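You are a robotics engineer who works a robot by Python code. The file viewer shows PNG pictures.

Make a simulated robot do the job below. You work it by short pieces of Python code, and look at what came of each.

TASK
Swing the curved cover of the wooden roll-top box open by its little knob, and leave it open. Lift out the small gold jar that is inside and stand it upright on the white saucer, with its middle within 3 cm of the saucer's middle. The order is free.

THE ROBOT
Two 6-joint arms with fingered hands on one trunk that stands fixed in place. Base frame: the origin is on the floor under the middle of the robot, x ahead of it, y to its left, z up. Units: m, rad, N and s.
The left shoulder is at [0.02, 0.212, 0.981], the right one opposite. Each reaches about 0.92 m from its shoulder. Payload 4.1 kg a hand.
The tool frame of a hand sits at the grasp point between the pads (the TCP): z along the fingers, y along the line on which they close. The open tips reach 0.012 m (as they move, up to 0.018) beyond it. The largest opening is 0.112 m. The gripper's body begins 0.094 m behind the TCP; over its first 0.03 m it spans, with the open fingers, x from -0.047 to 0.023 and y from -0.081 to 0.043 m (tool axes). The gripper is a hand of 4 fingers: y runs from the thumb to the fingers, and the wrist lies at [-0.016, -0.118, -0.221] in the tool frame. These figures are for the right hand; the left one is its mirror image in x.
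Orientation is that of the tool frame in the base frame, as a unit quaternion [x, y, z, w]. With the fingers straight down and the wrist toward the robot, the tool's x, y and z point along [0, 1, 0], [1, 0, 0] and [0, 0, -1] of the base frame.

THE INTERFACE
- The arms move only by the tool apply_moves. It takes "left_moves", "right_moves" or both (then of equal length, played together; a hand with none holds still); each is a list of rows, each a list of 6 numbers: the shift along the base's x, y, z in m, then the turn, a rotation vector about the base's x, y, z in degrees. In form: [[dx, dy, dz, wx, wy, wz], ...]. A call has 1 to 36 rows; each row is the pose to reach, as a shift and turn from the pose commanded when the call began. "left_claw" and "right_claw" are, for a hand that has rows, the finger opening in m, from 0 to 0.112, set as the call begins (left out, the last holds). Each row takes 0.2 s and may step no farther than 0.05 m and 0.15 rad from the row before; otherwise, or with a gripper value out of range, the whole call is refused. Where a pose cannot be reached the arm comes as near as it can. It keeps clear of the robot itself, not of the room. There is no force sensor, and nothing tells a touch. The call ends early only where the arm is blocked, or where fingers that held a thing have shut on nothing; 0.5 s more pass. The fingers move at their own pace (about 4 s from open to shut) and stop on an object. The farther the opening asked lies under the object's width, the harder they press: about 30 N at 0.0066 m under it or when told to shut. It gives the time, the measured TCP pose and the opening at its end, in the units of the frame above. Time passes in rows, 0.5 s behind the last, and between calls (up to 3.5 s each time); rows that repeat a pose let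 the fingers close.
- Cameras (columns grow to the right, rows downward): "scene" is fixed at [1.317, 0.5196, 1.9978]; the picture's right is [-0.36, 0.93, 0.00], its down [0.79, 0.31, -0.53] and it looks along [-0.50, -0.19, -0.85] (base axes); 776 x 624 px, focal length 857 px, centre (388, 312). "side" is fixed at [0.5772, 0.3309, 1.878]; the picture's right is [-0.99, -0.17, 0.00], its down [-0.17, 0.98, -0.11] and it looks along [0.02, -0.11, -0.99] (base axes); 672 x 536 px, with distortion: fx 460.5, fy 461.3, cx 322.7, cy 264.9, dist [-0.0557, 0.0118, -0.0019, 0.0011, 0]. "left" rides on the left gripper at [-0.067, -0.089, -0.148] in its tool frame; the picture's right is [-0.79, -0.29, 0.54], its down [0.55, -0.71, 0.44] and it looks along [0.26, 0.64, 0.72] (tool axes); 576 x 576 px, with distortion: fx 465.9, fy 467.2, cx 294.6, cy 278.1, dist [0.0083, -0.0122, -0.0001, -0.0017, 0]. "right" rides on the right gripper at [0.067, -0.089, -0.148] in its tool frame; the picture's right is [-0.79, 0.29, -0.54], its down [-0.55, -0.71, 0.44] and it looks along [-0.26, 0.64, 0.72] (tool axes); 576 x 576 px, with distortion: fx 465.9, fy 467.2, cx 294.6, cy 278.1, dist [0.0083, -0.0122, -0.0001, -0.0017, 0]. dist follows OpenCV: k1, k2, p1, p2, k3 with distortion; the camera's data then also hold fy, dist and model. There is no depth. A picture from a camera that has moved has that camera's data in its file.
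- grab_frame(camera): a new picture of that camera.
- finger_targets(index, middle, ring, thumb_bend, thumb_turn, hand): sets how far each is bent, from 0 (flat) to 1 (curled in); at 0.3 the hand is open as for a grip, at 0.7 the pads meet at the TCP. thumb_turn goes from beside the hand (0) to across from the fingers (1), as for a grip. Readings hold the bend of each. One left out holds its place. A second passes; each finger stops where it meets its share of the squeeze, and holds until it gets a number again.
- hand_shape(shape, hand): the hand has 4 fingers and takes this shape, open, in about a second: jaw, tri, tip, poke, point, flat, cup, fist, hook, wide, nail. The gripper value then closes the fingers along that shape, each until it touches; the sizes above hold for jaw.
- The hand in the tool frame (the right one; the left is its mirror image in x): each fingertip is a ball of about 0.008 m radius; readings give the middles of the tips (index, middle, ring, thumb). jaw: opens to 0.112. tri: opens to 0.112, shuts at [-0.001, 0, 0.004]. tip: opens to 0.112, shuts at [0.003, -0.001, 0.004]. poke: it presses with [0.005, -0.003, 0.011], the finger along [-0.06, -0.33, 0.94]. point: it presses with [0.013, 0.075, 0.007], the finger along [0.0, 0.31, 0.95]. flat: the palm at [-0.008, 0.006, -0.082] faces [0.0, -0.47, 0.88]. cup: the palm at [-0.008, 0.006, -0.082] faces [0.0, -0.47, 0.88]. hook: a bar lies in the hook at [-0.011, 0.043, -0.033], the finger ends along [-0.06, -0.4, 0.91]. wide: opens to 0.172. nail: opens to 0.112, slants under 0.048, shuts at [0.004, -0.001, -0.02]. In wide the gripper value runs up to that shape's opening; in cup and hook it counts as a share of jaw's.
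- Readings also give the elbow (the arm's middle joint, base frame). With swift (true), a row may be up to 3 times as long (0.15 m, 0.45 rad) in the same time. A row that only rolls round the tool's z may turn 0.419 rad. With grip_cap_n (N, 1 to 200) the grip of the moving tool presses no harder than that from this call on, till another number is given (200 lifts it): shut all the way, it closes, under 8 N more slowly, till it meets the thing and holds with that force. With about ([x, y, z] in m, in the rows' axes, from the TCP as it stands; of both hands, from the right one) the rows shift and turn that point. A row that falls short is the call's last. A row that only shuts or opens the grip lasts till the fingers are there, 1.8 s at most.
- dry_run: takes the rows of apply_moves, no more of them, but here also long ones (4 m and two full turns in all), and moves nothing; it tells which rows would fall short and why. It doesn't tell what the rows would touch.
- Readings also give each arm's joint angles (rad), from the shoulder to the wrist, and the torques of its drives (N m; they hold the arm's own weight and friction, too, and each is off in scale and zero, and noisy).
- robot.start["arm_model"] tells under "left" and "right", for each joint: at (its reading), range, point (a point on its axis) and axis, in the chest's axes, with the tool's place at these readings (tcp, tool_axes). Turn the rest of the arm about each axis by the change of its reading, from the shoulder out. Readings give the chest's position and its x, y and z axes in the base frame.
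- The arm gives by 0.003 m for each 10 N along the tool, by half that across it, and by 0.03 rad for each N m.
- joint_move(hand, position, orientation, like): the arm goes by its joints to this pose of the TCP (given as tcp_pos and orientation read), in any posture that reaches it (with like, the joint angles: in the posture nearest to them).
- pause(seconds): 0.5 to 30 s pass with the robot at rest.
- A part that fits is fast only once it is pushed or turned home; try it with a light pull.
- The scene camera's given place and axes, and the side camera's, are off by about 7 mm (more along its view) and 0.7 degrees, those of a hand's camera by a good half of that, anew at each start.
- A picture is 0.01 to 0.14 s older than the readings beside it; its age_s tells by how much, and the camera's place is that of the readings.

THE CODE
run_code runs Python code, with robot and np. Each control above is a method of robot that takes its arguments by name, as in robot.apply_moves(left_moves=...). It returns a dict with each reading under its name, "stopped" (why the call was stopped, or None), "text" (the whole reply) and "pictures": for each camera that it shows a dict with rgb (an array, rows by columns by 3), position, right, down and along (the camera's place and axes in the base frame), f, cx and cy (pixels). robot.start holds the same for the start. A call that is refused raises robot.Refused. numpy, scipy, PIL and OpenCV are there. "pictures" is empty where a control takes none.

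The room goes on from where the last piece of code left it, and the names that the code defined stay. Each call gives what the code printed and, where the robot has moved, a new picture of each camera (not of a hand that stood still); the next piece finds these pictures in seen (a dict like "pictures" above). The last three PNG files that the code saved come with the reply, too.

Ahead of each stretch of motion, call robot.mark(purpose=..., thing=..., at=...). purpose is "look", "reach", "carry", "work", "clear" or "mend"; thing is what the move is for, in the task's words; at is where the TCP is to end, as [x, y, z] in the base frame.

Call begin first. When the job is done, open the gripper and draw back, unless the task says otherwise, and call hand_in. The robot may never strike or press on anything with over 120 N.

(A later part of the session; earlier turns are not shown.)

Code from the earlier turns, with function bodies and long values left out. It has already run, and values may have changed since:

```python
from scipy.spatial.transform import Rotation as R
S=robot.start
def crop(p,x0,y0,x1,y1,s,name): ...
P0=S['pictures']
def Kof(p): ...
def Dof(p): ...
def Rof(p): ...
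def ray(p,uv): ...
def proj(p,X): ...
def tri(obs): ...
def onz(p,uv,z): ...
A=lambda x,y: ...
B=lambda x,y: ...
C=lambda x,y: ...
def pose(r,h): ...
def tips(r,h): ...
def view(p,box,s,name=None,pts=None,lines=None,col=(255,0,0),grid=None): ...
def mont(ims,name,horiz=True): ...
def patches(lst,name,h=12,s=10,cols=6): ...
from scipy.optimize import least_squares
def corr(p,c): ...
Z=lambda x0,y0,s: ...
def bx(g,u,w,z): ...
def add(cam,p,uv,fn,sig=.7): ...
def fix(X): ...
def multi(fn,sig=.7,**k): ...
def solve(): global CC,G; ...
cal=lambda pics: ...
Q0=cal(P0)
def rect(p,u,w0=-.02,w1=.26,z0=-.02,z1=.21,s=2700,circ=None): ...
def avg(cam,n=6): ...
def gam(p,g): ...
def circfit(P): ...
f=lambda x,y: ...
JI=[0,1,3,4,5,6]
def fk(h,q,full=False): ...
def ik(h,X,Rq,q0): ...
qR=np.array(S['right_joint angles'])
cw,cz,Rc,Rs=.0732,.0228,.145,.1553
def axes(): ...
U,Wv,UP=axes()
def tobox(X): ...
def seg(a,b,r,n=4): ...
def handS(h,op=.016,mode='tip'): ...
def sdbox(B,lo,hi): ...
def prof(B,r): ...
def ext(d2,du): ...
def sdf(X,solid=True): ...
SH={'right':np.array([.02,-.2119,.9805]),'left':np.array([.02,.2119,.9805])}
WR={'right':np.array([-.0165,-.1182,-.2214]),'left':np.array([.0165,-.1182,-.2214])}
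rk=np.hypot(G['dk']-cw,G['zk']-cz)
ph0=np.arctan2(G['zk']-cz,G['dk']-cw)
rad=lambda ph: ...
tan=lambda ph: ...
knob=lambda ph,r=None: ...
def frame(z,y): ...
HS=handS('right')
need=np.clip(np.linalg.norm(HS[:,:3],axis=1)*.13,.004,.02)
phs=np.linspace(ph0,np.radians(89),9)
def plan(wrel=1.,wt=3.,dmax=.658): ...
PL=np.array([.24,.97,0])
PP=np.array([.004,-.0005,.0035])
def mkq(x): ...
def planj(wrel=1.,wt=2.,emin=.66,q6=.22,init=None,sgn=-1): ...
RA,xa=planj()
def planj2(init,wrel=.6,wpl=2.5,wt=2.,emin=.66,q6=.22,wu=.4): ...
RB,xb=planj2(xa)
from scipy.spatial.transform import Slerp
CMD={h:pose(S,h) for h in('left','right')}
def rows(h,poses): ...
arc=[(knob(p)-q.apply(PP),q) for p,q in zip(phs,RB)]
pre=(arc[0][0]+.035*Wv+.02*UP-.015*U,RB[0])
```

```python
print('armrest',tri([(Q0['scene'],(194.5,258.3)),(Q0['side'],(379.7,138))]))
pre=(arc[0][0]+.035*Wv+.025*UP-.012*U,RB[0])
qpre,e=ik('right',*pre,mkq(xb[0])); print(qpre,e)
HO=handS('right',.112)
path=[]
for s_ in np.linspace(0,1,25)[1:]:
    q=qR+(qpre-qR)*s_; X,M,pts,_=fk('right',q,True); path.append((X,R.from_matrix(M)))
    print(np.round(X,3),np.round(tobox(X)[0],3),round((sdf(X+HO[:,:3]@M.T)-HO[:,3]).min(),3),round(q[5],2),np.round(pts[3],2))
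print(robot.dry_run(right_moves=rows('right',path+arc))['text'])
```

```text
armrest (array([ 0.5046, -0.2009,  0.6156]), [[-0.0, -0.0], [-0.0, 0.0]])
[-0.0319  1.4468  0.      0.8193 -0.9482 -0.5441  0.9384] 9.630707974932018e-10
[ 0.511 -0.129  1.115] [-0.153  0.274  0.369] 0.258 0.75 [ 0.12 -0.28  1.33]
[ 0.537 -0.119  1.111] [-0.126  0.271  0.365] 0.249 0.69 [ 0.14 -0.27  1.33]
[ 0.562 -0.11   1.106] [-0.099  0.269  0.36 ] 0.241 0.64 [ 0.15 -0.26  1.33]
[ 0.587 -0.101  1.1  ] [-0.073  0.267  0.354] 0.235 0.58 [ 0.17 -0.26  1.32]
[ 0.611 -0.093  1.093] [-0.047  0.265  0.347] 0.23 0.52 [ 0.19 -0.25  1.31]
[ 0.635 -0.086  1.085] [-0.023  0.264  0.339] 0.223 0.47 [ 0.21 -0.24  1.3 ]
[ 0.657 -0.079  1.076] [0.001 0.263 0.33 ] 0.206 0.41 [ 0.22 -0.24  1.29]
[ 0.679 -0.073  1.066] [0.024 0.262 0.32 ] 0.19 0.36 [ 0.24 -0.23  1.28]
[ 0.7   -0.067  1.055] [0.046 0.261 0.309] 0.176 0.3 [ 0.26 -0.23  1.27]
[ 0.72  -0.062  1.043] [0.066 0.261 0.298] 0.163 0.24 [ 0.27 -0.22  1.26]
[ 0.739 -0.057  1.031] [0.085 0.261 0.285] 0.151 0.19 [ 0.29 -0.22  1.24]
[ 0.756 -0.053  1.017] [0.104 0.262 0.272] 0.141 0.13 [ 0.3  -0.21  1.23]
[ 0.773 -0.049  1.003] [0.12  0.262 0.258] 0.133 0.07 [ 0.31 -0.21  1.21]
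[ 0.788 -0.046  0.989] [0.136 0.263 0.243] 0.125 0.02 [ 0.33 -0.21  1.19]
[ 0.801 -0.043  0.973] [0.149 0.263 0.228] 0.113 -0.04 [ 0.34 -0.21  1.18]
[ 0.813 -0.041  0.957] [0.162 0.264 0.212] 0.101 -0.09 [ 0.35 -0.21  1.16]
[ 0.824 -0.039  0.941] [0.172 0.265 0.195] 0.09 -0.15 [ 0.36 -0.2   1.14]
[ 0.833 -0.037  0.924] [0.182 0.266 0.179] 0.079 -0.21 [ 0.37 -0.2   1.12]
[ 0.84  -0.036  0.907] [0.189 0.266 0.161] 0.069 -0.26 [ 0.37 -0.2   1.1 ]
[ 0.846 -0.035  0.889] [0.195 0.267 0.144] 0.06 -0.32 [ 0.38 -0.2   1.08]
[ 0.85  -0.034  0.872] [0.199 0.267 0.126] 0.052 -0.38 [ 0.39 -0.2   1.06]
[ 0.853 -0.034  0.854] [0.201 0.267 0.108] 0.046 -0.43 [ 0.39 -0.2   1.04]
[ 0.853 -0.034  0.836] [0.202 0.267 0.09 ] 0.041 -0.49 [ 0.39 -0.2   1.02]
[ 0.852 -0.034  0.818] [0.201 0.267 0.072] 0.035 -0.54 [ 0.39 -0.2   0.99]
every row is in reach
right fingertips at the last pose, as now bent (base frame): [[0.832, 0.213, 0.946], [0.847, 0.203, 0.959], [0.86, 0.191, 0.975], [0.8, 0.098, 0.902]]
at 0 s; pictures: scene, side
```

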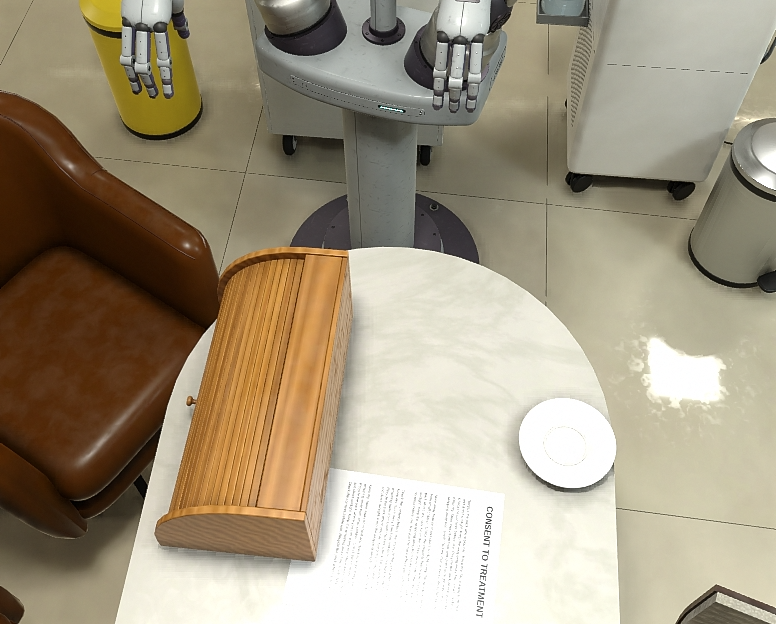

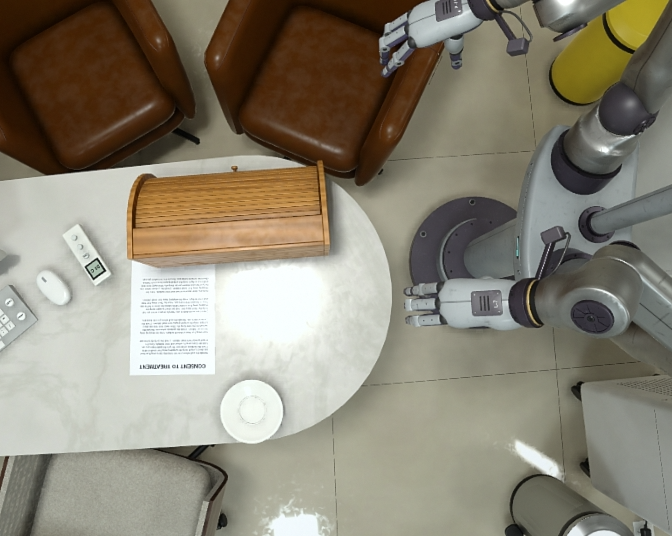

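```python
def ease(n,a=.25):
    t=np.linspace(0,1,400); v=np.minimum(1,np.minimum(t,1-t)/a+.12); c=np.r_[0,np.cumsum((v[1:]+v[:-1])/2)]; return np.interp(np.linspace(0,1,n+1)[1:],t,c/c[-1])
LOG=[]
def go(h,poses,claw=None,**k):
    global last
    a={h+'_moves':rows(h,poses)}
    if claw is not None: a[h+'_claw']=claw
    last=robot.apply_moves(**a,**k); LOG.append(last)
    t,q=pose(last,h)
    CMD[h]=poses[-1] if not last['stopped'] else (t,q)
    print('stopped',last['stopped'],'t',last['time_s'],'tcp',t,'err',t-poses[-1][0],np.round((q*poses[-1][1].inv()).as_rotvec(degrees=True),2),'w',last[h+'_width'])
    print(' q',last[h+'_joint angles'],'tau',last[h+'_joint torques']); print(' tips',last[h+'_fingertips'],last[h+'_bend'])
    return last
path=[]
for s_ in ease(18):
    q=qR+(qpre-qR)*s_; X,M=fk('right',q); path.append((X,R.from_matrix(M)))
print(np.round([qR[5]+(qpre-qR)[5]*s_ for s_ in ease(18)],2),np.linalg.norm(np.diff([p[0] for p in path],axis=0),axis=1).max())
robot.mark(purpose='reach',thing='little knob of the roll-top cover',at=[float(v) for v in arc[0][0]])
r=robot.hand_shape(shape='tip',hand='right'); print(r['right_fingertips'],r['right_bend'],r['right_width'])
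r=go('right',path,claw=.042)
```

```text
[ 0.78  0.74  0.68  0.6   0.5   0.41  0.32  0.22  0.13  0.04 -0.06 -0.15 -0.24 -0.33 -0.42 -0.48 -0.52 -0.54] 0.04367573315337238
[[0.0117, 0.0633, 0.0041], [-0.0106, -0.0149, -0.0329], [-0.0274, -0.0176, -0.0378], [0.0003, -0.0642, 0.0021]] [0.3, 0.9, 0.9, 0.3, 0.97] 0.1119
stopped None t 5.0 tcp [ 0.8523 -0.0352  0.8194] err [-0.0002 -0.0015  0.0015] [-0.12  0.19 -0.08] w 0.0412
 q [-0.033, 1.443, 0.0, 0.82, -0.951, -0.539, 0.941] tau [-10.33, -30.41, -0.25, -7.83, -0.43, -1.52, -0.01]
 tips [[0.0091, 0.0274, 0.005], [-0.0109, -0.0149, -0.0351], [-0.027, -0.021, -0.0453], [0.0, -0.0292, 0.0031]] [0.55, 0.91, 0.94, 0.55, 1.0]
at 5 s; pictures: scene, right, side
```

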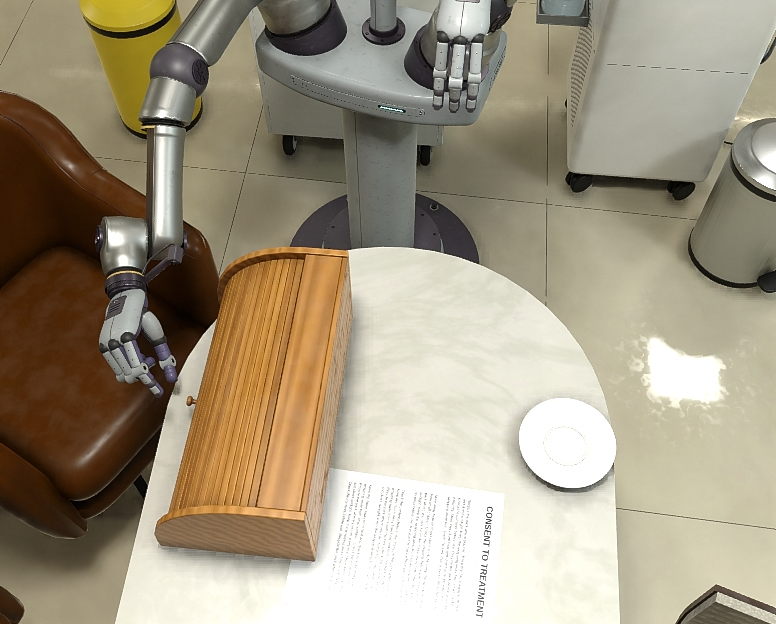

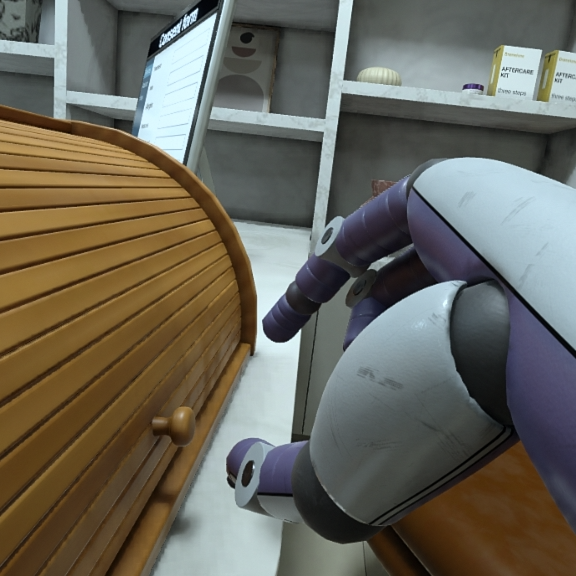

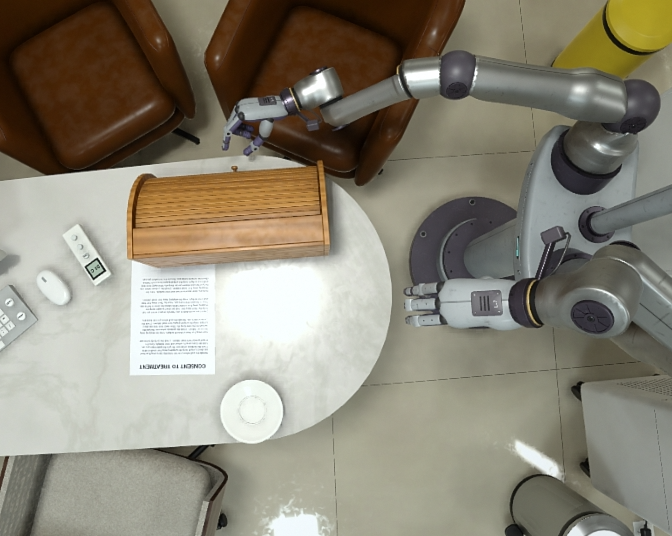

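```python
P1={k:seen[k] for k in('scene','right','side')}; r1=last; Q1=cal(P1); T1=tips(r1,'right')
pts=np.vstack([T1[[0,3]],knob(ph0),bx(G,G['L'],G['D'],0),bx(G,G['L']-G['t'],G['D'],0),bx(G,G['L']-G['t'],G['Dt'],G['H'])])
arcl=lambda u,r:[bx(G,u,cw+r*np.cos(a),cz+r*np.sin(a)) for a in np.radians(np.arange(0,91,3))]
ln=[arcl(G['L']-G['t'],Rc),arcl(G['L']-G['t'],Rs),arcl(G['L']/2,Rc)]
view(Q1['right'],(40,100,340,520),3,'a.png',pts=pts,lines=ln)
view(Q1['right'],(130,300,320,500),6,'b.png',pts=pts)
mont([view(Q1['scene'],(135,350,205,420),10,pts=pts),view(Q1['side'],(205,115,275,185),10,pts=pts)],'c.png')
```

```text
at 5 s; pictures: a.png, b.png, c.png
```

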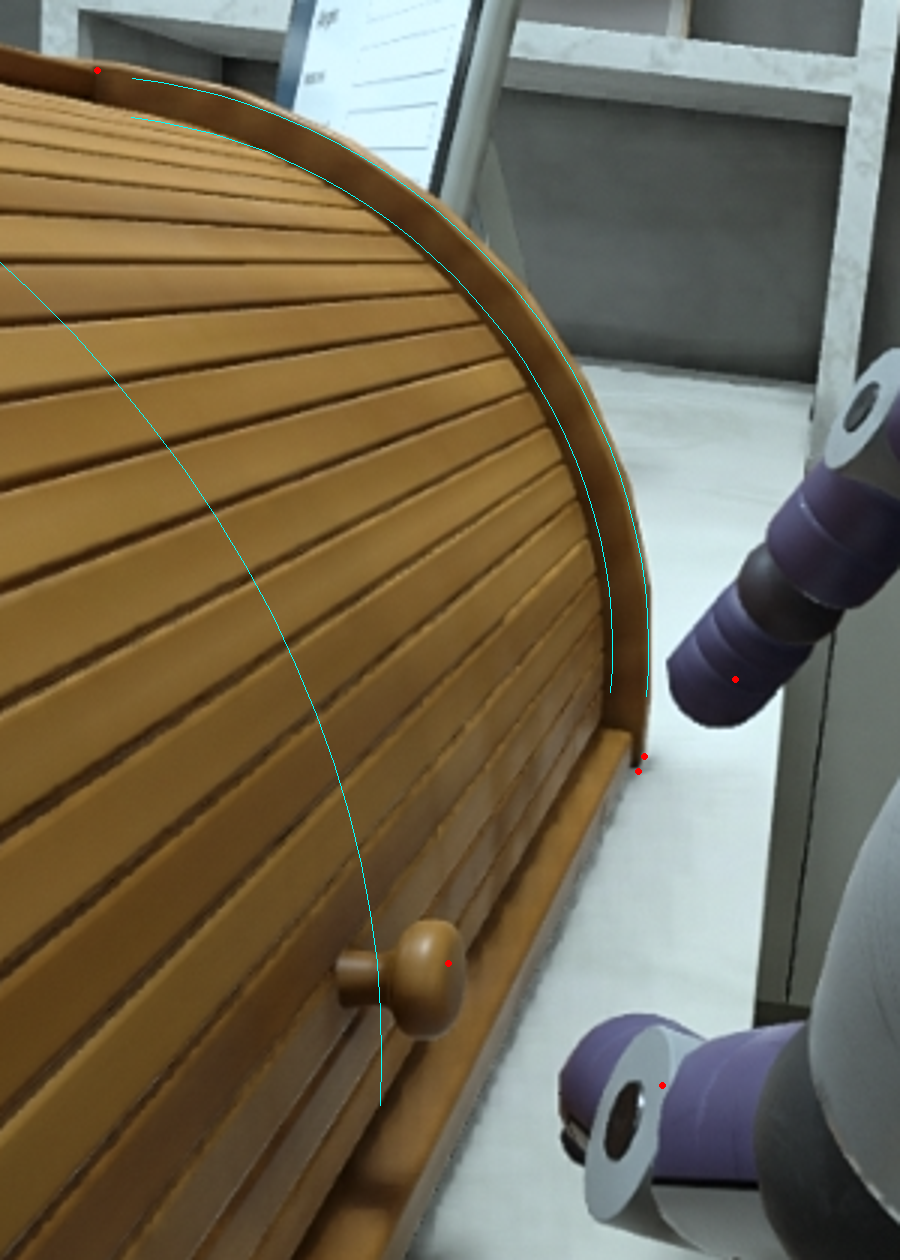

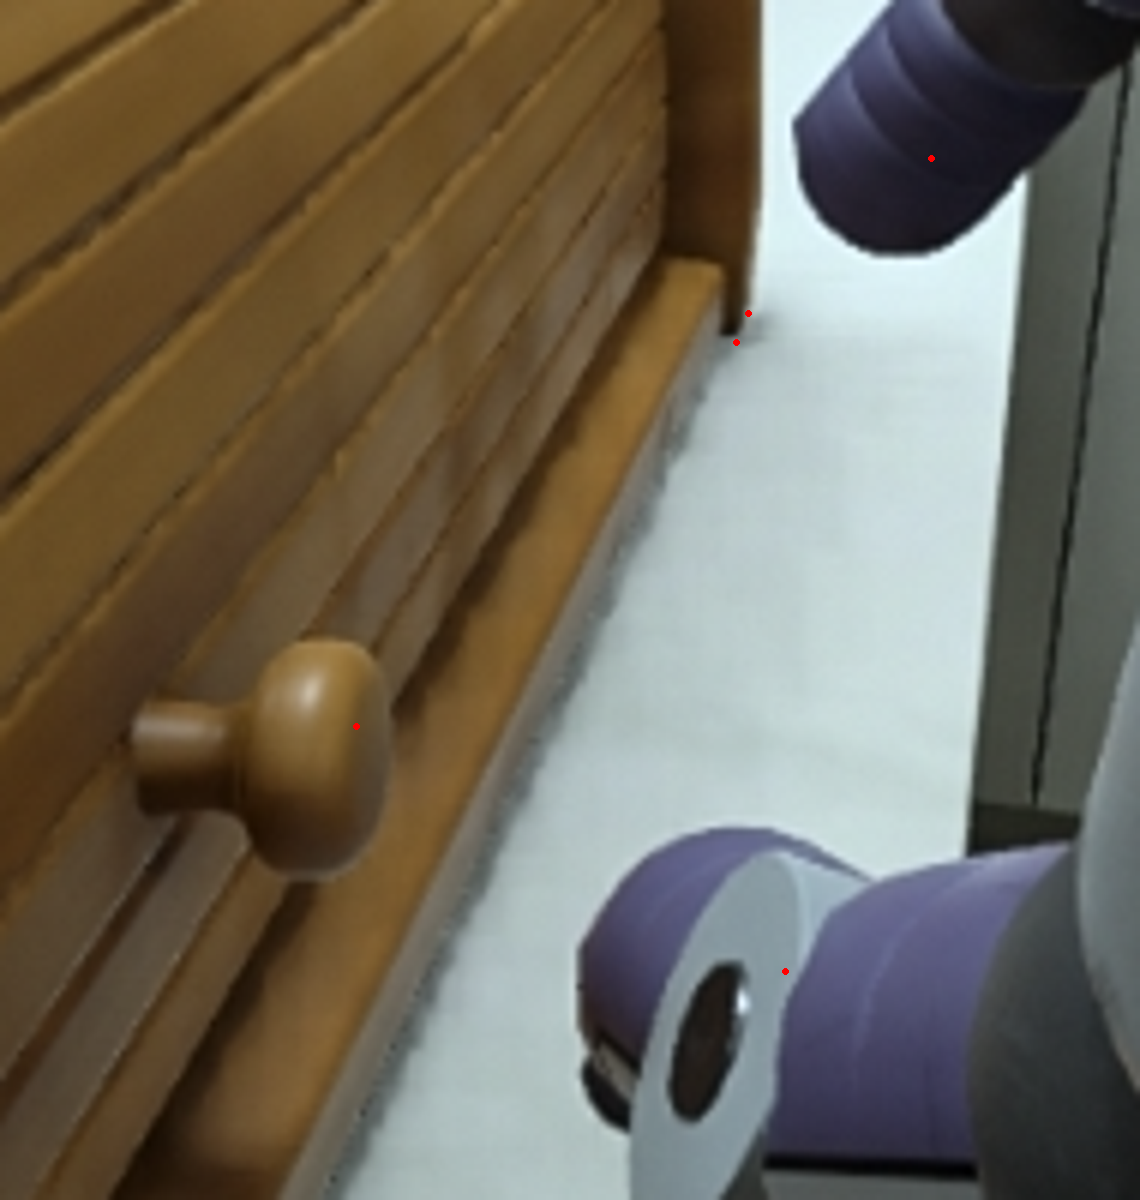

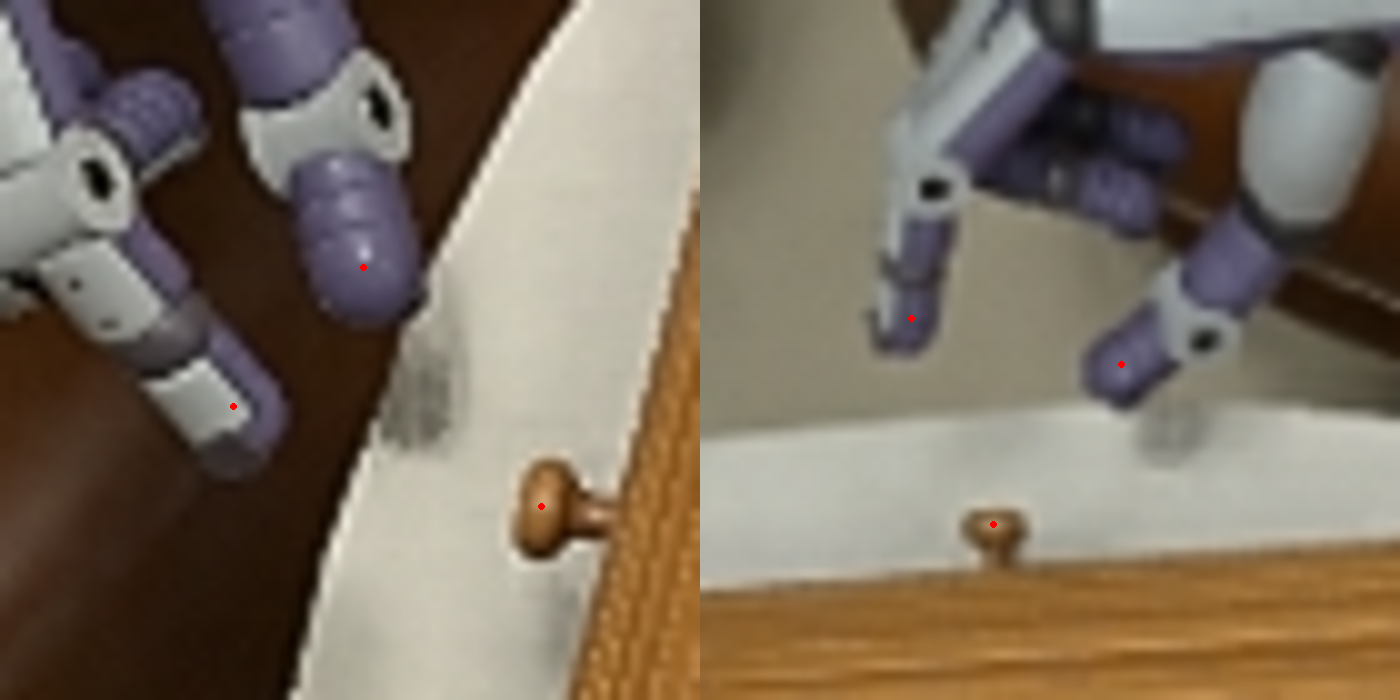

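```python
z=Z(130,300,6)
add('right',P1['right'],z(318,760),lambda g:bx(g,g['L']/2,g['dk'],g['zk']),.7)
add('right',P1['right'],z(905,148),fix(T1[0]),2.5)
add('right',P1['right'],z(742,985),fix(T1[3]),3.5)
add('right',P1['right'],z(738,336),lambda g:bx(g,g['L']-g['t'],g['D'],0),1)
add('right',P1['right'],Z(40,100,3)(96,66),lambda g:bx(g,g['L']-g['t'],g['Dt'],g['H']),1.5)
z=Z(135,350,10); add('scene',P1['scene'],z(237,420),fix(T1[0]),1); add('scene',P1['scene'],z(366,270),fix(T1[3]),1)
z=Z(205,115,10); add('side',P1['side'],z(206,322),fix(T1[0]),.7); add('side',P1['side'],z(420,370),fix(T1[3]),.7)
s=solve(); U,Wv,UP=axes(); Q0=cal(P0);Q1=cal(P1)
K0=bx(G,G['L']/2,G['dk'],G['zk']); print('knob',K0)
def onu(p,uv,u):
    o,d=ray(p,uv); return tobox(o+d*(u-tobox(o)[0,0])/(d@U))[0]
z=Z(130,300,6)
for n,uv in dict(base=(150,757),top=(325,638),bot=(305,881),front=(392,760),floor=(665,258),floorf=(720,266)).items(): print(n,onu(Q1['right'],z(*uv),G['L']/2 if n[:2]!='fl' else G['L']-G['t']))
z=Z(40,100,3)
cv=[onu(Q1['right'],z(*uv),G['L']-G['t']-.001)[1:] for uv in [(96,101),(200,124),(285,157),(325,180),(363,207),(398,234),(430,262),(459,292),(485,323),(508,356),(530,390),(548,425),(565,461),(578,498),(589,535),(597,575),(602,615),(605,655),(604,700)]]
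print(circfit(cv)); cv=np.array(cv); print(np.round(np.hypot(cv[:,0]-cw,cv[:,1]-cz),4)); print(np.round(np.degrees(np.arctan2(cv[:,1]-cz,cv[:,0]-cw)),1))
```

```text
{'ox': (0.5904, 0.0007), 'oy': (0.1745, 0.0007), 'zt': (0.7467, 0.0011), 'yaw': (0.2501, 0.0016), 'L': (0.4283, 0.0011), 'H': (0.1779, 0.0011), 't': (0.0122, 0.0006), 'Dt': (0.0637, 0.0005), 'D': (0.2278, 0.0009), 'dk': (0.2255, 0.0007), 'zk': (0.0442, 0.001), 'sx': (0.7052, 0.0012), 'sy': (0.5764, 0.0014), 'sz': (0.0021, 0.002), 'p1x': (0.8111, 0.0014), 'p1y': (0.5094, 0.0013), 'p2x': (1.0174, 0.002), 'p2y': (0.5511, 0.0018), 'f1x': (-0.3973, 0.0045), 'f1y': (0.3731, 0.0039), 'f2x': (-0.2023, 0.0044), 'f2y': (-0.526, 0.0042)}
{'scene': array([-0.003 , -0.0051,  0.0154,  0.0065,  0.004 ,  0.0155]), 'side': array([-0.0024, -0.0018, -0.0031, -0.0012,  0.0029, -0.0039]), 'right': array([ 0.0034, -0.0038,  0.0028,  0.0062, -0.0036,  0.0016]), 'left': array([ 0.0002, -0.0022, -0.0035, -0.0029,  0.0012,  0.0021])}
[ 0.1  0.4  0.1  0.2  0.5  0.2 -0.1  0.1  0.3  0.1  0.2 -0.4  0.4 -0.7 -0.3  0.1 -0.3  0.5 -0.2 -0.1  0.3  0.3  0.2  0.2  0.2  0.  -0.5  0.2 -1.2 -0.  -0.
 -0.2  0.3 -0.6 -0.7 -0.6  1.1  0.6  0.2  0.9 -0.2  0.4 -0.3  1.4 -0.1 -0.6 -0.   1.5 -0.8  0.2  0.1 -1.   0.3  1.3 -0.1  0.2  0.4 -0.2 -0.2 -4.3 -0.   0.2
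 -0.4  0.5 -0.1  0.1 -0.4 -0.1  0.9 -0.3 -0.4 -0.9 -0.  -0.8 -0.5  0.2 -1.5 -1.1  0.1 -0.2  0.5 -0.2  0.5 -0.2  0.1  0.3  0.6 -0.5 -0.3  0.1  0.2  0.4  0.1
 -0.  -0.  -0.1 -0.   0.3  0.4 -0.  -0.1 -0.  -0.   0.1  0.5 -0.3  0.9  0.9  1.   0.1 -0.3  0.6  0.1  0.2 -0.5 -0.7 -0.3  0.3  0.2 -0.2 -0.3 -0.5]
knob [0.8537 0.009  0.7909]
base [0.2141 0.2133 0.0425]
top [0.2141 0.2253 0.0534]
bot [0.2141 0.2251 0.0345]
front [0.2141 0.2307 0.0449]
floor [0.4161 0.2164 0.0109]
floorf [0.4161 0.2245 0.0107]
(array([0.0645, 0.0174, 0.1516]), 0.00030090655794218213)
[0.1465 0.1447 0.144  0.1433 0.1425 0.1422 0.1421 0.1419 0.1417 0.1414 0.1414 0.1412 0.1415 0.1414 0.1416 0.1417 0.1419 0.1425 0.143 ]
[93.5 82.1 72.5 67.6 62.7 58.  53.4 49.  44.6 40.3 35.9 31.5 27.1 22.7 18.3 13.6  8.9  4.2 -1.1]
at 5 s; pictures: none, as the robot has not moved
```

```python
cw,cz,Rc,Rs=.0648,.0168,.152,.1635
rk=np.hypot(G['dk']-cw,G['zk']-cz)+.0004; ph0=np.arctan2(G['zk']-cz,G['dk']-cw); print(rk,np.degrees(ph0))
PL=np.array([.242,.969,.047]); PP=np.array([.0038,-.0006,.0038])+.0012*np.array([.6,-.1,-.8])
phs=np.linspace(ph0,np.radians(88),9)
RB,xb=planj2(xb,wt=4,wpl=2.5,emin=.64)
CMD['right']=pose(r1,'right')
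arc=[(knob(p)-q.apply(PP),q) for p,q in zip(phs,RB)]
print(robot.dry_run(right_moves=rows('right',arc))['text'])
t,q=arc[0]
for tp in [(.0085,.022,.005),(0,-.0235,.003),(.0077,.0148,.0045),(0,-.016,.003)]: print(sdf(t+q.apply(tp)))
print(t-CMD['right'][0],np.degrees((q*CMD['right'][1].inv()).as_rotvec()))
```

```text
0.16345296808117352 9.667148623136697
10 pl [0.73 0.68 0.01] z [ 0.58 -0.55 -0.6 ] clr 0.01 cam 0.018 [-0.07  1.58  0.63 -1.   -0.5   0.98] 0.0001
19 pl [0.69 0.72 0.01] z [ 0.58 -0.48 -0.66] clr 0.012 cam 0.025 [-0.08  1.52  0.67 -1.1  -0.5   0.94] 0.0
29 pl [0.65 0.76 0.02] z [ 0.58 -0.42 -0.7 ] clr 0.012 cam 0.032 [-0.1   1.47  0.7  -1.21 -0.49  0.91] 0.0
39 pl [0.61 0.79 0.02] z [ 0.58 -0.37 -0.73] clr 0.013 cam 0.036 [-0.13  1.43  0.72 -1.33 -0.45  0.9 ] 0.0
49 pl [0.57 0.82 0.03] z [ 0.58 -0.32 -0.75] clr 0.013 cam 0.038 [-0.16  1.39  0.72 -1.46 -0.4   0.89] 0.0
59 pl [0.52 0.85 0.05] z [ 0.6  -0.27 -0.75] clr 0.013 cam 0.037 [-0.21  1.37  0.71 -1.6  -0.35  0.9 ] 0.0
68 pl [0.48 0.88 0.07] z [ 0.63 -0.22 -0.75] clr 0.013 cam 0.033 [-0.25  1.37  0.7  -1.75 -0.29  0.91] 0.0
78 pl [0.43 0.9  0.11] z [ 0.66 -0.18 -0.73] clr 0.011 cam 0.026 [-0.3   1.38  0.67 -1.9  -0.24  0.93] 0.0
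88 pl [0.38 0.91 0.16] z [ 0.71 -0.12 -0.7 ] clr 0.01 cam 0.016 [-0.34  1.4   0.63 -2.05 -0.2   0.94] 0.0001
2.5249043391147517 rel 28.04150494996511
every row is in reach
right fingertips at the last pose, as now bent (base frame): [[0.822, 0.188, 0.933], [0.795, 0.138, 0.957], [0.796, 0.124, 0.972], [0.811, 0.134, 0.918]]
[0.013]
[0.0103]
[0.0119]
[0.0117]
[ 0.0028  0.0385 -0.0283] [-1.9122 -1.2994  1.2285]
at 5 s; pictures: scene, side
```

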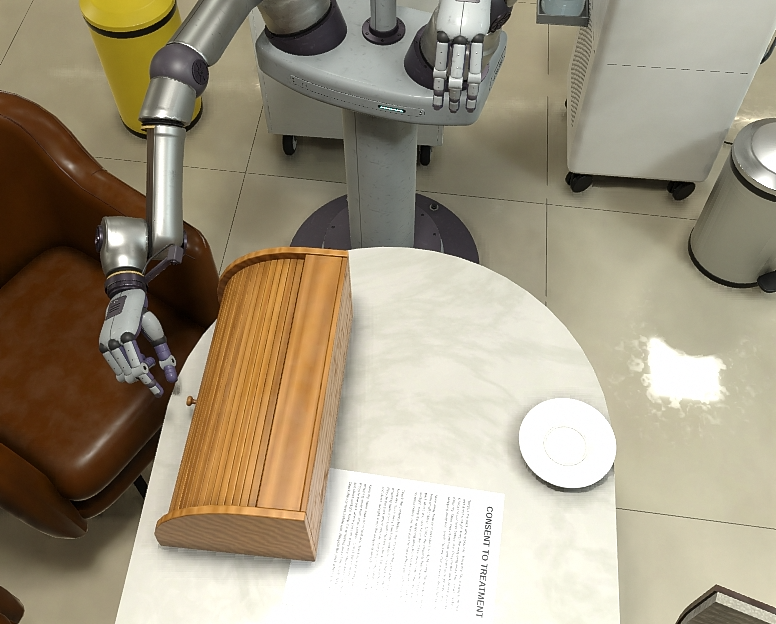

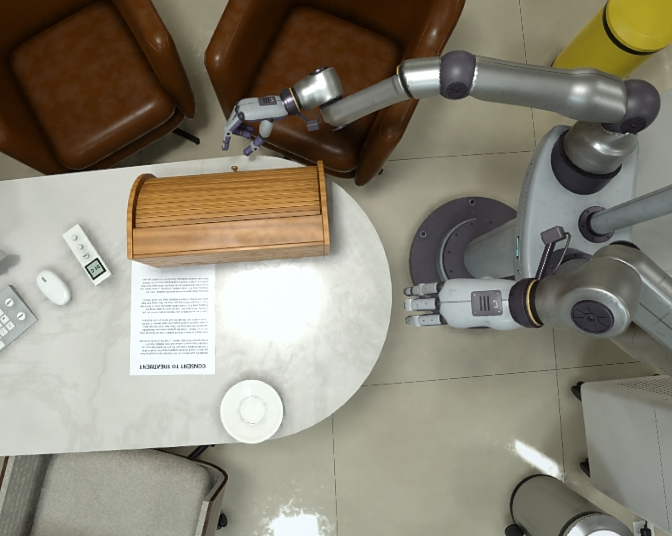

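```python
def line(a,b,n,e=.3,bow=None):
    sl=Slerp([0,1],R.concatenate([a[1],b[1]])); bow=np.zeros(3) if bow is None else np.array(bow)
    return [(a[0]+(b[0]-a[0])*s+4*s*(1-s)*bow,sl(min(1,s))) for s in ease(n,e)]
robot.mark(purpose='reach',thing='little knob of the roll-top cover',at=[float(v) for v in arc[0][0]])
r2=go('right',line(CMD['right'],arc[0],5,bow=.003*Wv-.003*UP),claw=.031)
p=corr(r2['pictures']['right'],CC['right']) if 'right' in r2['pictures'] else corr(avg('right',1),CC['right'])
T2=tips(r2,'right'); t,q=pose(r2,'right'); print('knob in tool',q.inv().apply(K0-t))
pts=np.vstack([T2[[0,3]],K0])
view(p,(170,280,350,480),5,'a.png',pts=pts)
mont([view(corr(avg('scene',2),CC['scene']),(155,365,225,435),10,pts=pts),view(corr(avg('side',2),CC['side']),(205,130,275,200),10,pts=pts)],'b.png')
```

```text
stopped None t 6.3 tcp [0.8561 0.0053 0.7902] err [ 0.001   0.002  -0.0009] [ 0.27 -0.1   0.02] w 0.0296
 q [-0.065, 1.6, 0.0, 0.6, -1.023, -0.494, 1.002] tau [-10.69, -30.79, -0.26, -8.24, -0.41, -1.58, 0.01]
 tips [[0.0083, 0.0215, 0.0045], [-0.0114, -0.0162, -0.0352], [-0.0268, -0.0219, -0.045], [-0.0004, -0.0237, 0.0033]] [0.59, 0.91, 0.94, 0.59, 1.0]
knob in tool [ 0.0042 -0.0012  0.0008]
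at 6 s; pictures: scene, right, side, a.png, b.png
```

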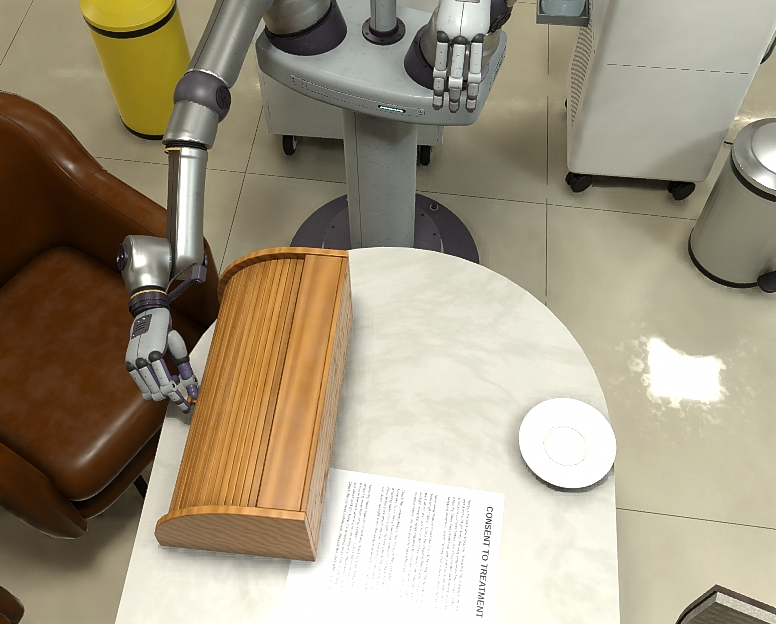

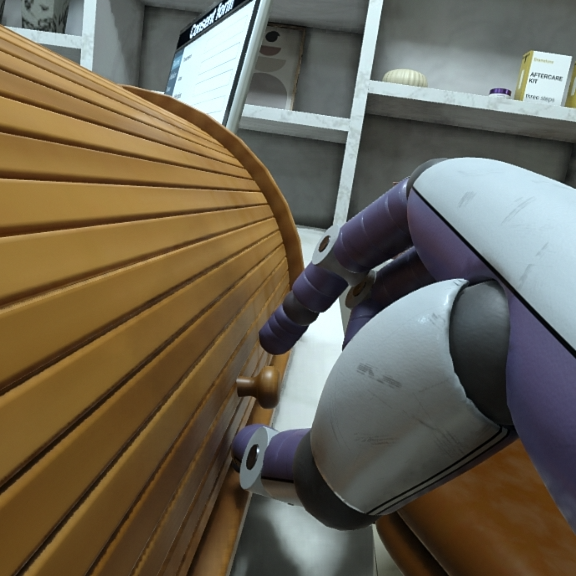

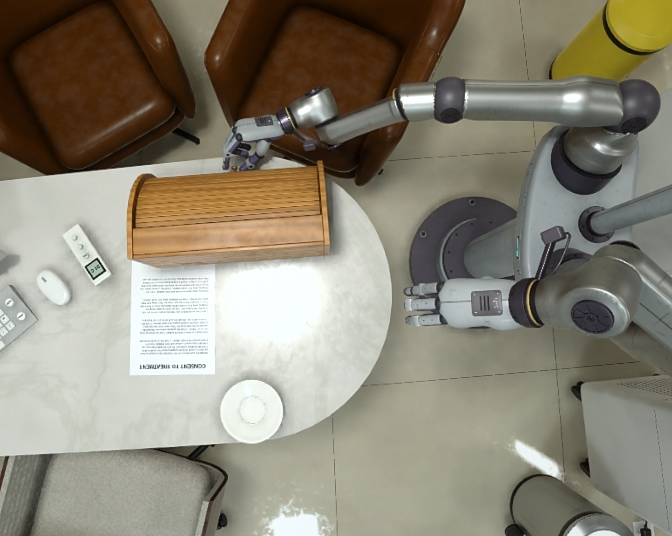

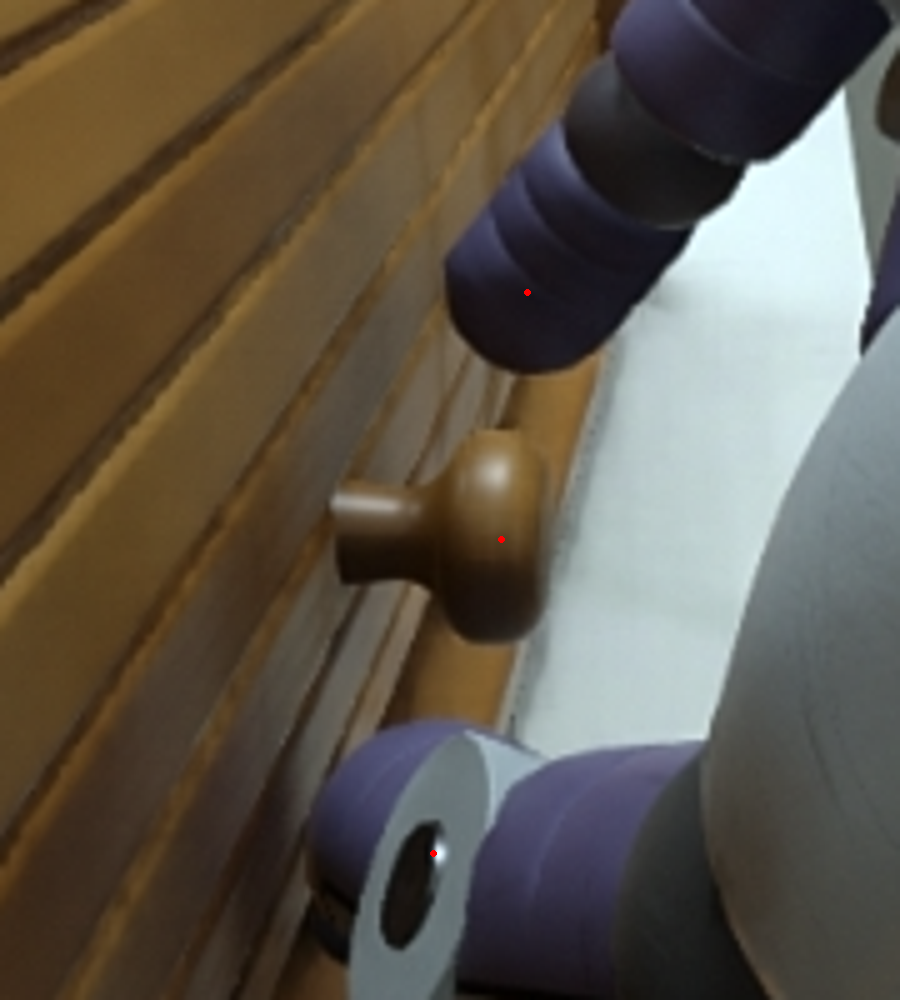

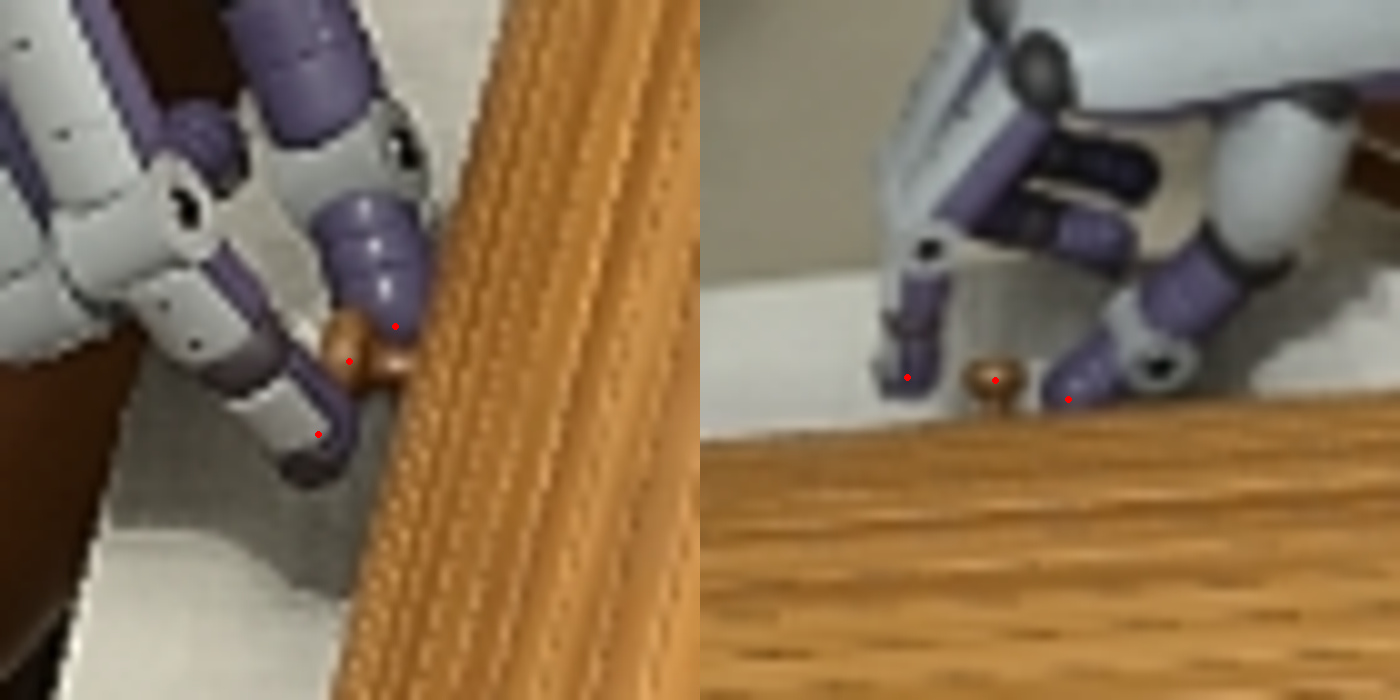

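```python
r3=go('right',[CMD['right']],claw=0.,grip_cap_n=18)
def look(r,ph=None,boxs=(155,365,225,435),boxd=(205,130,275,200)):
    T=tips(r,'right'); pts=np.vstack([T[[0,3]],knob(ph0 if ph is None else ph)])
    c=[bx(G,0,0,G['H']),bx(G,G['L'],0,G['H']),bx(G,G['L'],0,0),bx(G,G['L'],G['D'],0)]
    P={k:corr(avg(k,2),CC[k]) for k in('right','scene','side')}
    view(P['right'],(120,200,380,520),4,'a.png',pts=pts,lines=[arcl(G['L']-G['t'],Rs)])
    mont([view(P['scene'],boxs,700//(boxs[2]-boxs[0]),pts=np.vstack([pts,c])),view(P['side'],boxd,700//(boxd[2]-boxd[0]),pts=np.vstack([pts,c]))],'b.png'); return P
Q3=look(r3)
```

```text
stopped None t 7.9 tcp [0.8557 0.0076 0.791 ] err [ 0.0006  0.0043 -0.0001] [ 0.27 -0.1   0.02] w 0.0096
 q [-0.068, 1.606, 0.0, 0.593, -1.026, -0.492, 1.005] tau [-7.07, -30.83, 0.14, -8.82, -0.11, -0.72, -0.04]
 tips [[0.007, 0.0091, 0.0045], [-0.0115, -0.0167, -0.0396], [-0.0268, -0.0236, -0.0557], [-0.0023, -0.0137, 0.0017]] [0.69, 0.93, 0.98, 0.65, 1.0]
at 8 s; pictures: scene, right, side, a.png, b.png
```

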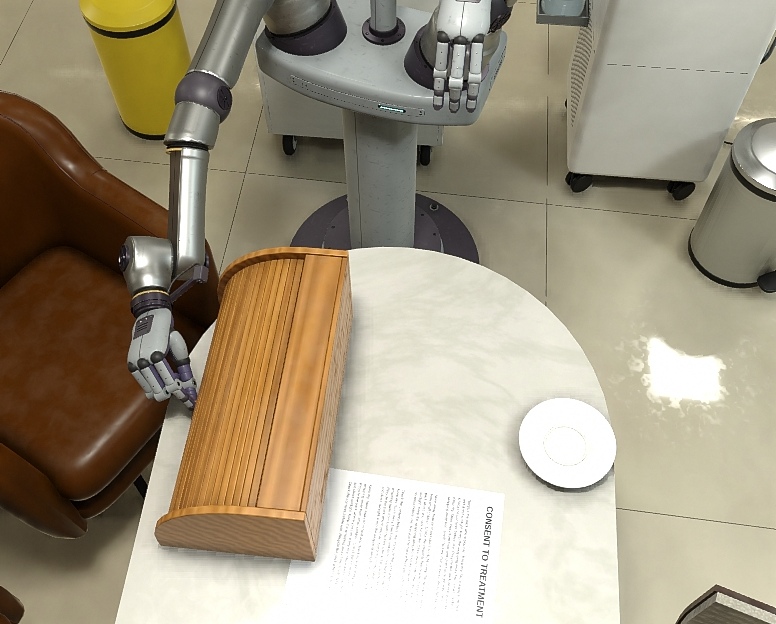

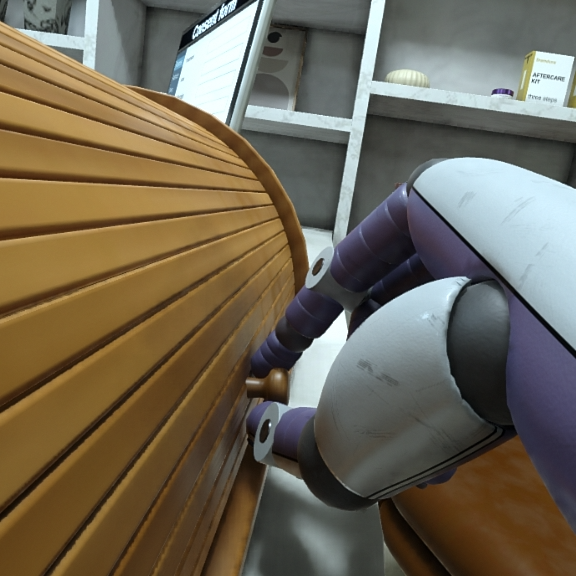

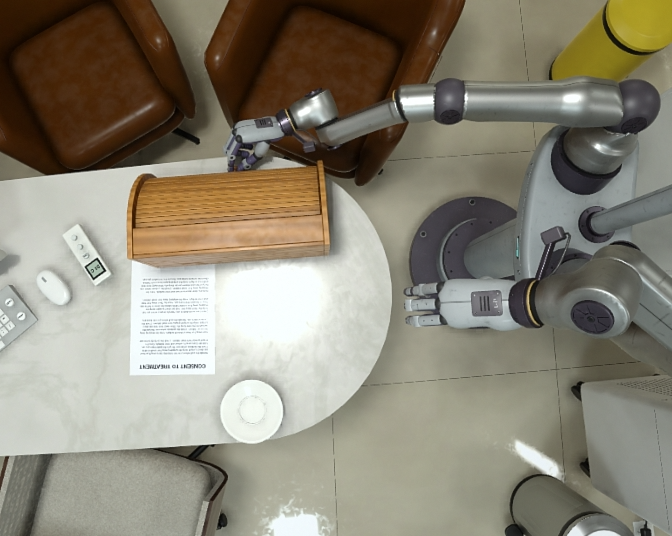

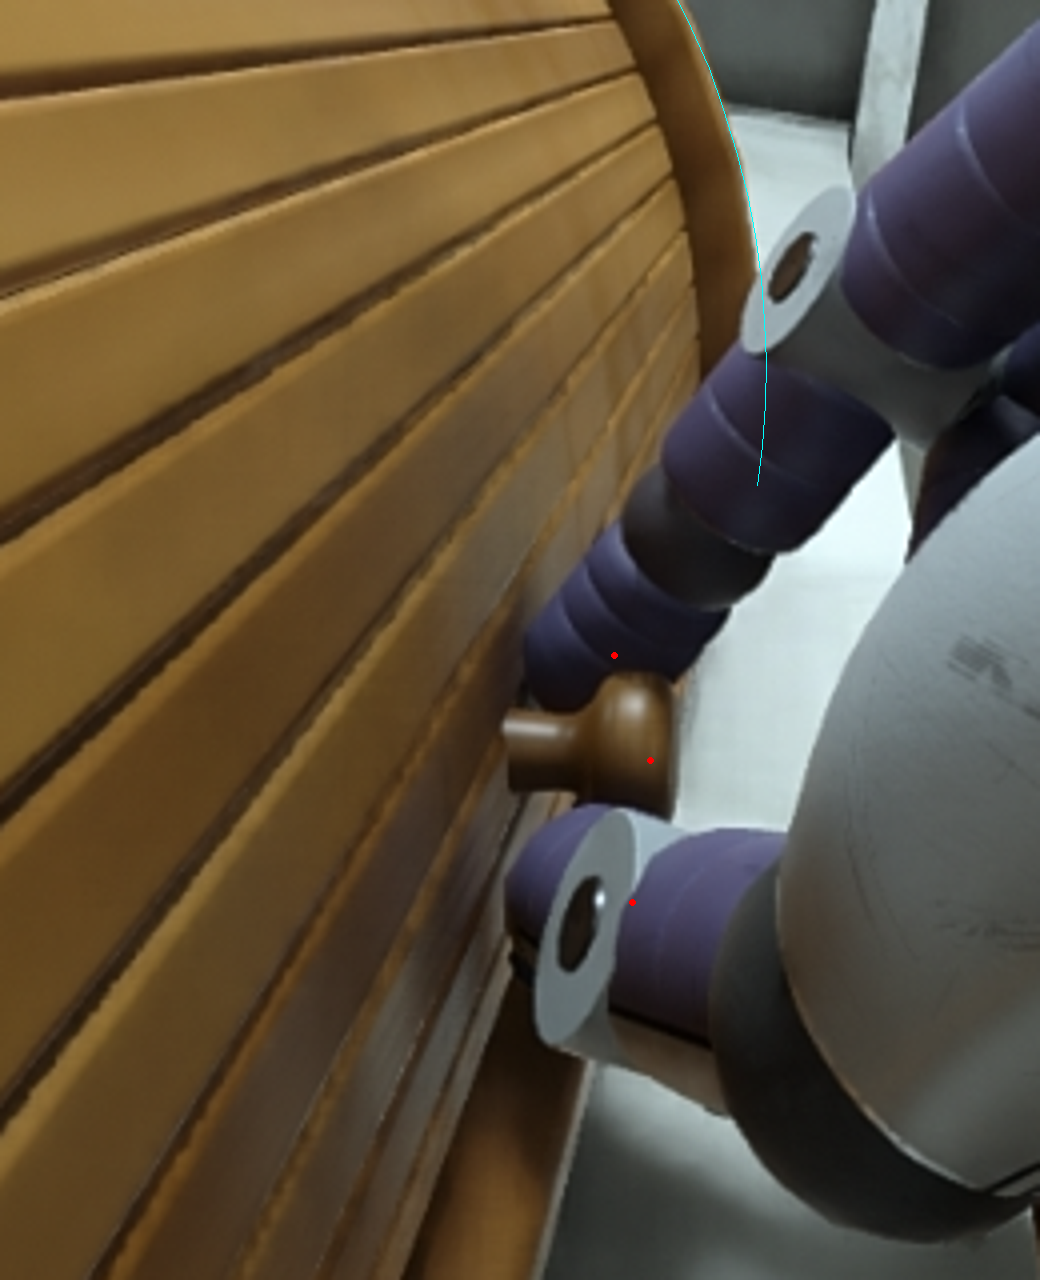

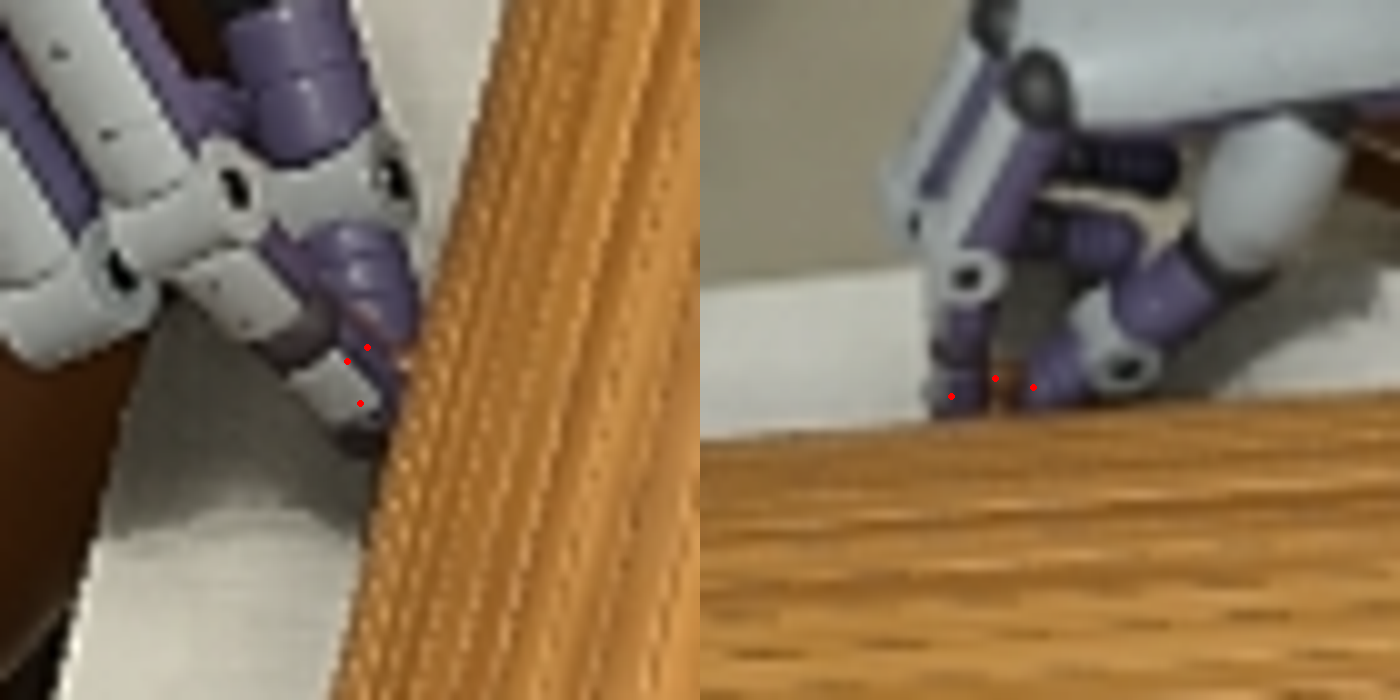

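```python
SL=Slerp(phs,R.concatenate(RB)); dr=-.002
def arcp(ph,d=None):
    q=SL(np.clip(ph,phs[0],phs[-1])); return (knob(ph,rk+(dr if d is None else d))-q.apply(PP),q)
def force(r,ref,h='right'):
    X,M,pts,ax=fk(h,r[h+'_joint angles'],True)
    J=np.array([np.cross(ax[i],X-pts[i]) for i in JI]); dt=(np.array(r[h+'_joint torques'])-np.array(ref[h+'_joint torques']))[JI]
    w=np.array([.3,.1,.3,1,1,1]); return -np.linalg.lstsq(J*w[:,None],dt*w,rcond=None)[0]
print('F on hand',force(r3,r2))
robot.mark(purpose='work',thing='curved cover of the roll-top box, by its knob',at=[float(v) for v in arcp(phs[-1])[0]])
ph=ph0+np.radians(4)
r4=go('right',[arcp(p) for p in np.linspace(ph0,ph,4)[1:]])
print('F on hand',force(r4,r2))
Q4=look(r4,ph)
```

```text
F on hand [-2.109   3.6263  1.4613]
stopped None t 9.0 tcp [0.8558 0.0101 0.8002] err [ 0.0017  0.0026 -0.0019] [ 0.15 -0.24 -0.1 ] w 0.0094
 q [-0.073, 1.578, 0.0, 0.621, -1.049, -0.494, 0.974] tau [-11.38, -33.41, 0.04, -10.15, -0.14, -2.23, 0.1]
 tips [[0.0073, 0.0083, 0.0052], [-0.0115, -0.02, -0.0502], [-0.0281, -0.0242, -0.0629], [-0.0013, -0.0138, 0.0017]] [0.7, 0.99, 1.0, 0.64, 1.0]
F on hand [-1.907  -0.0164 -3.3667]
at 9 s; pictures: scene, right, side, a.png, b.png
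```

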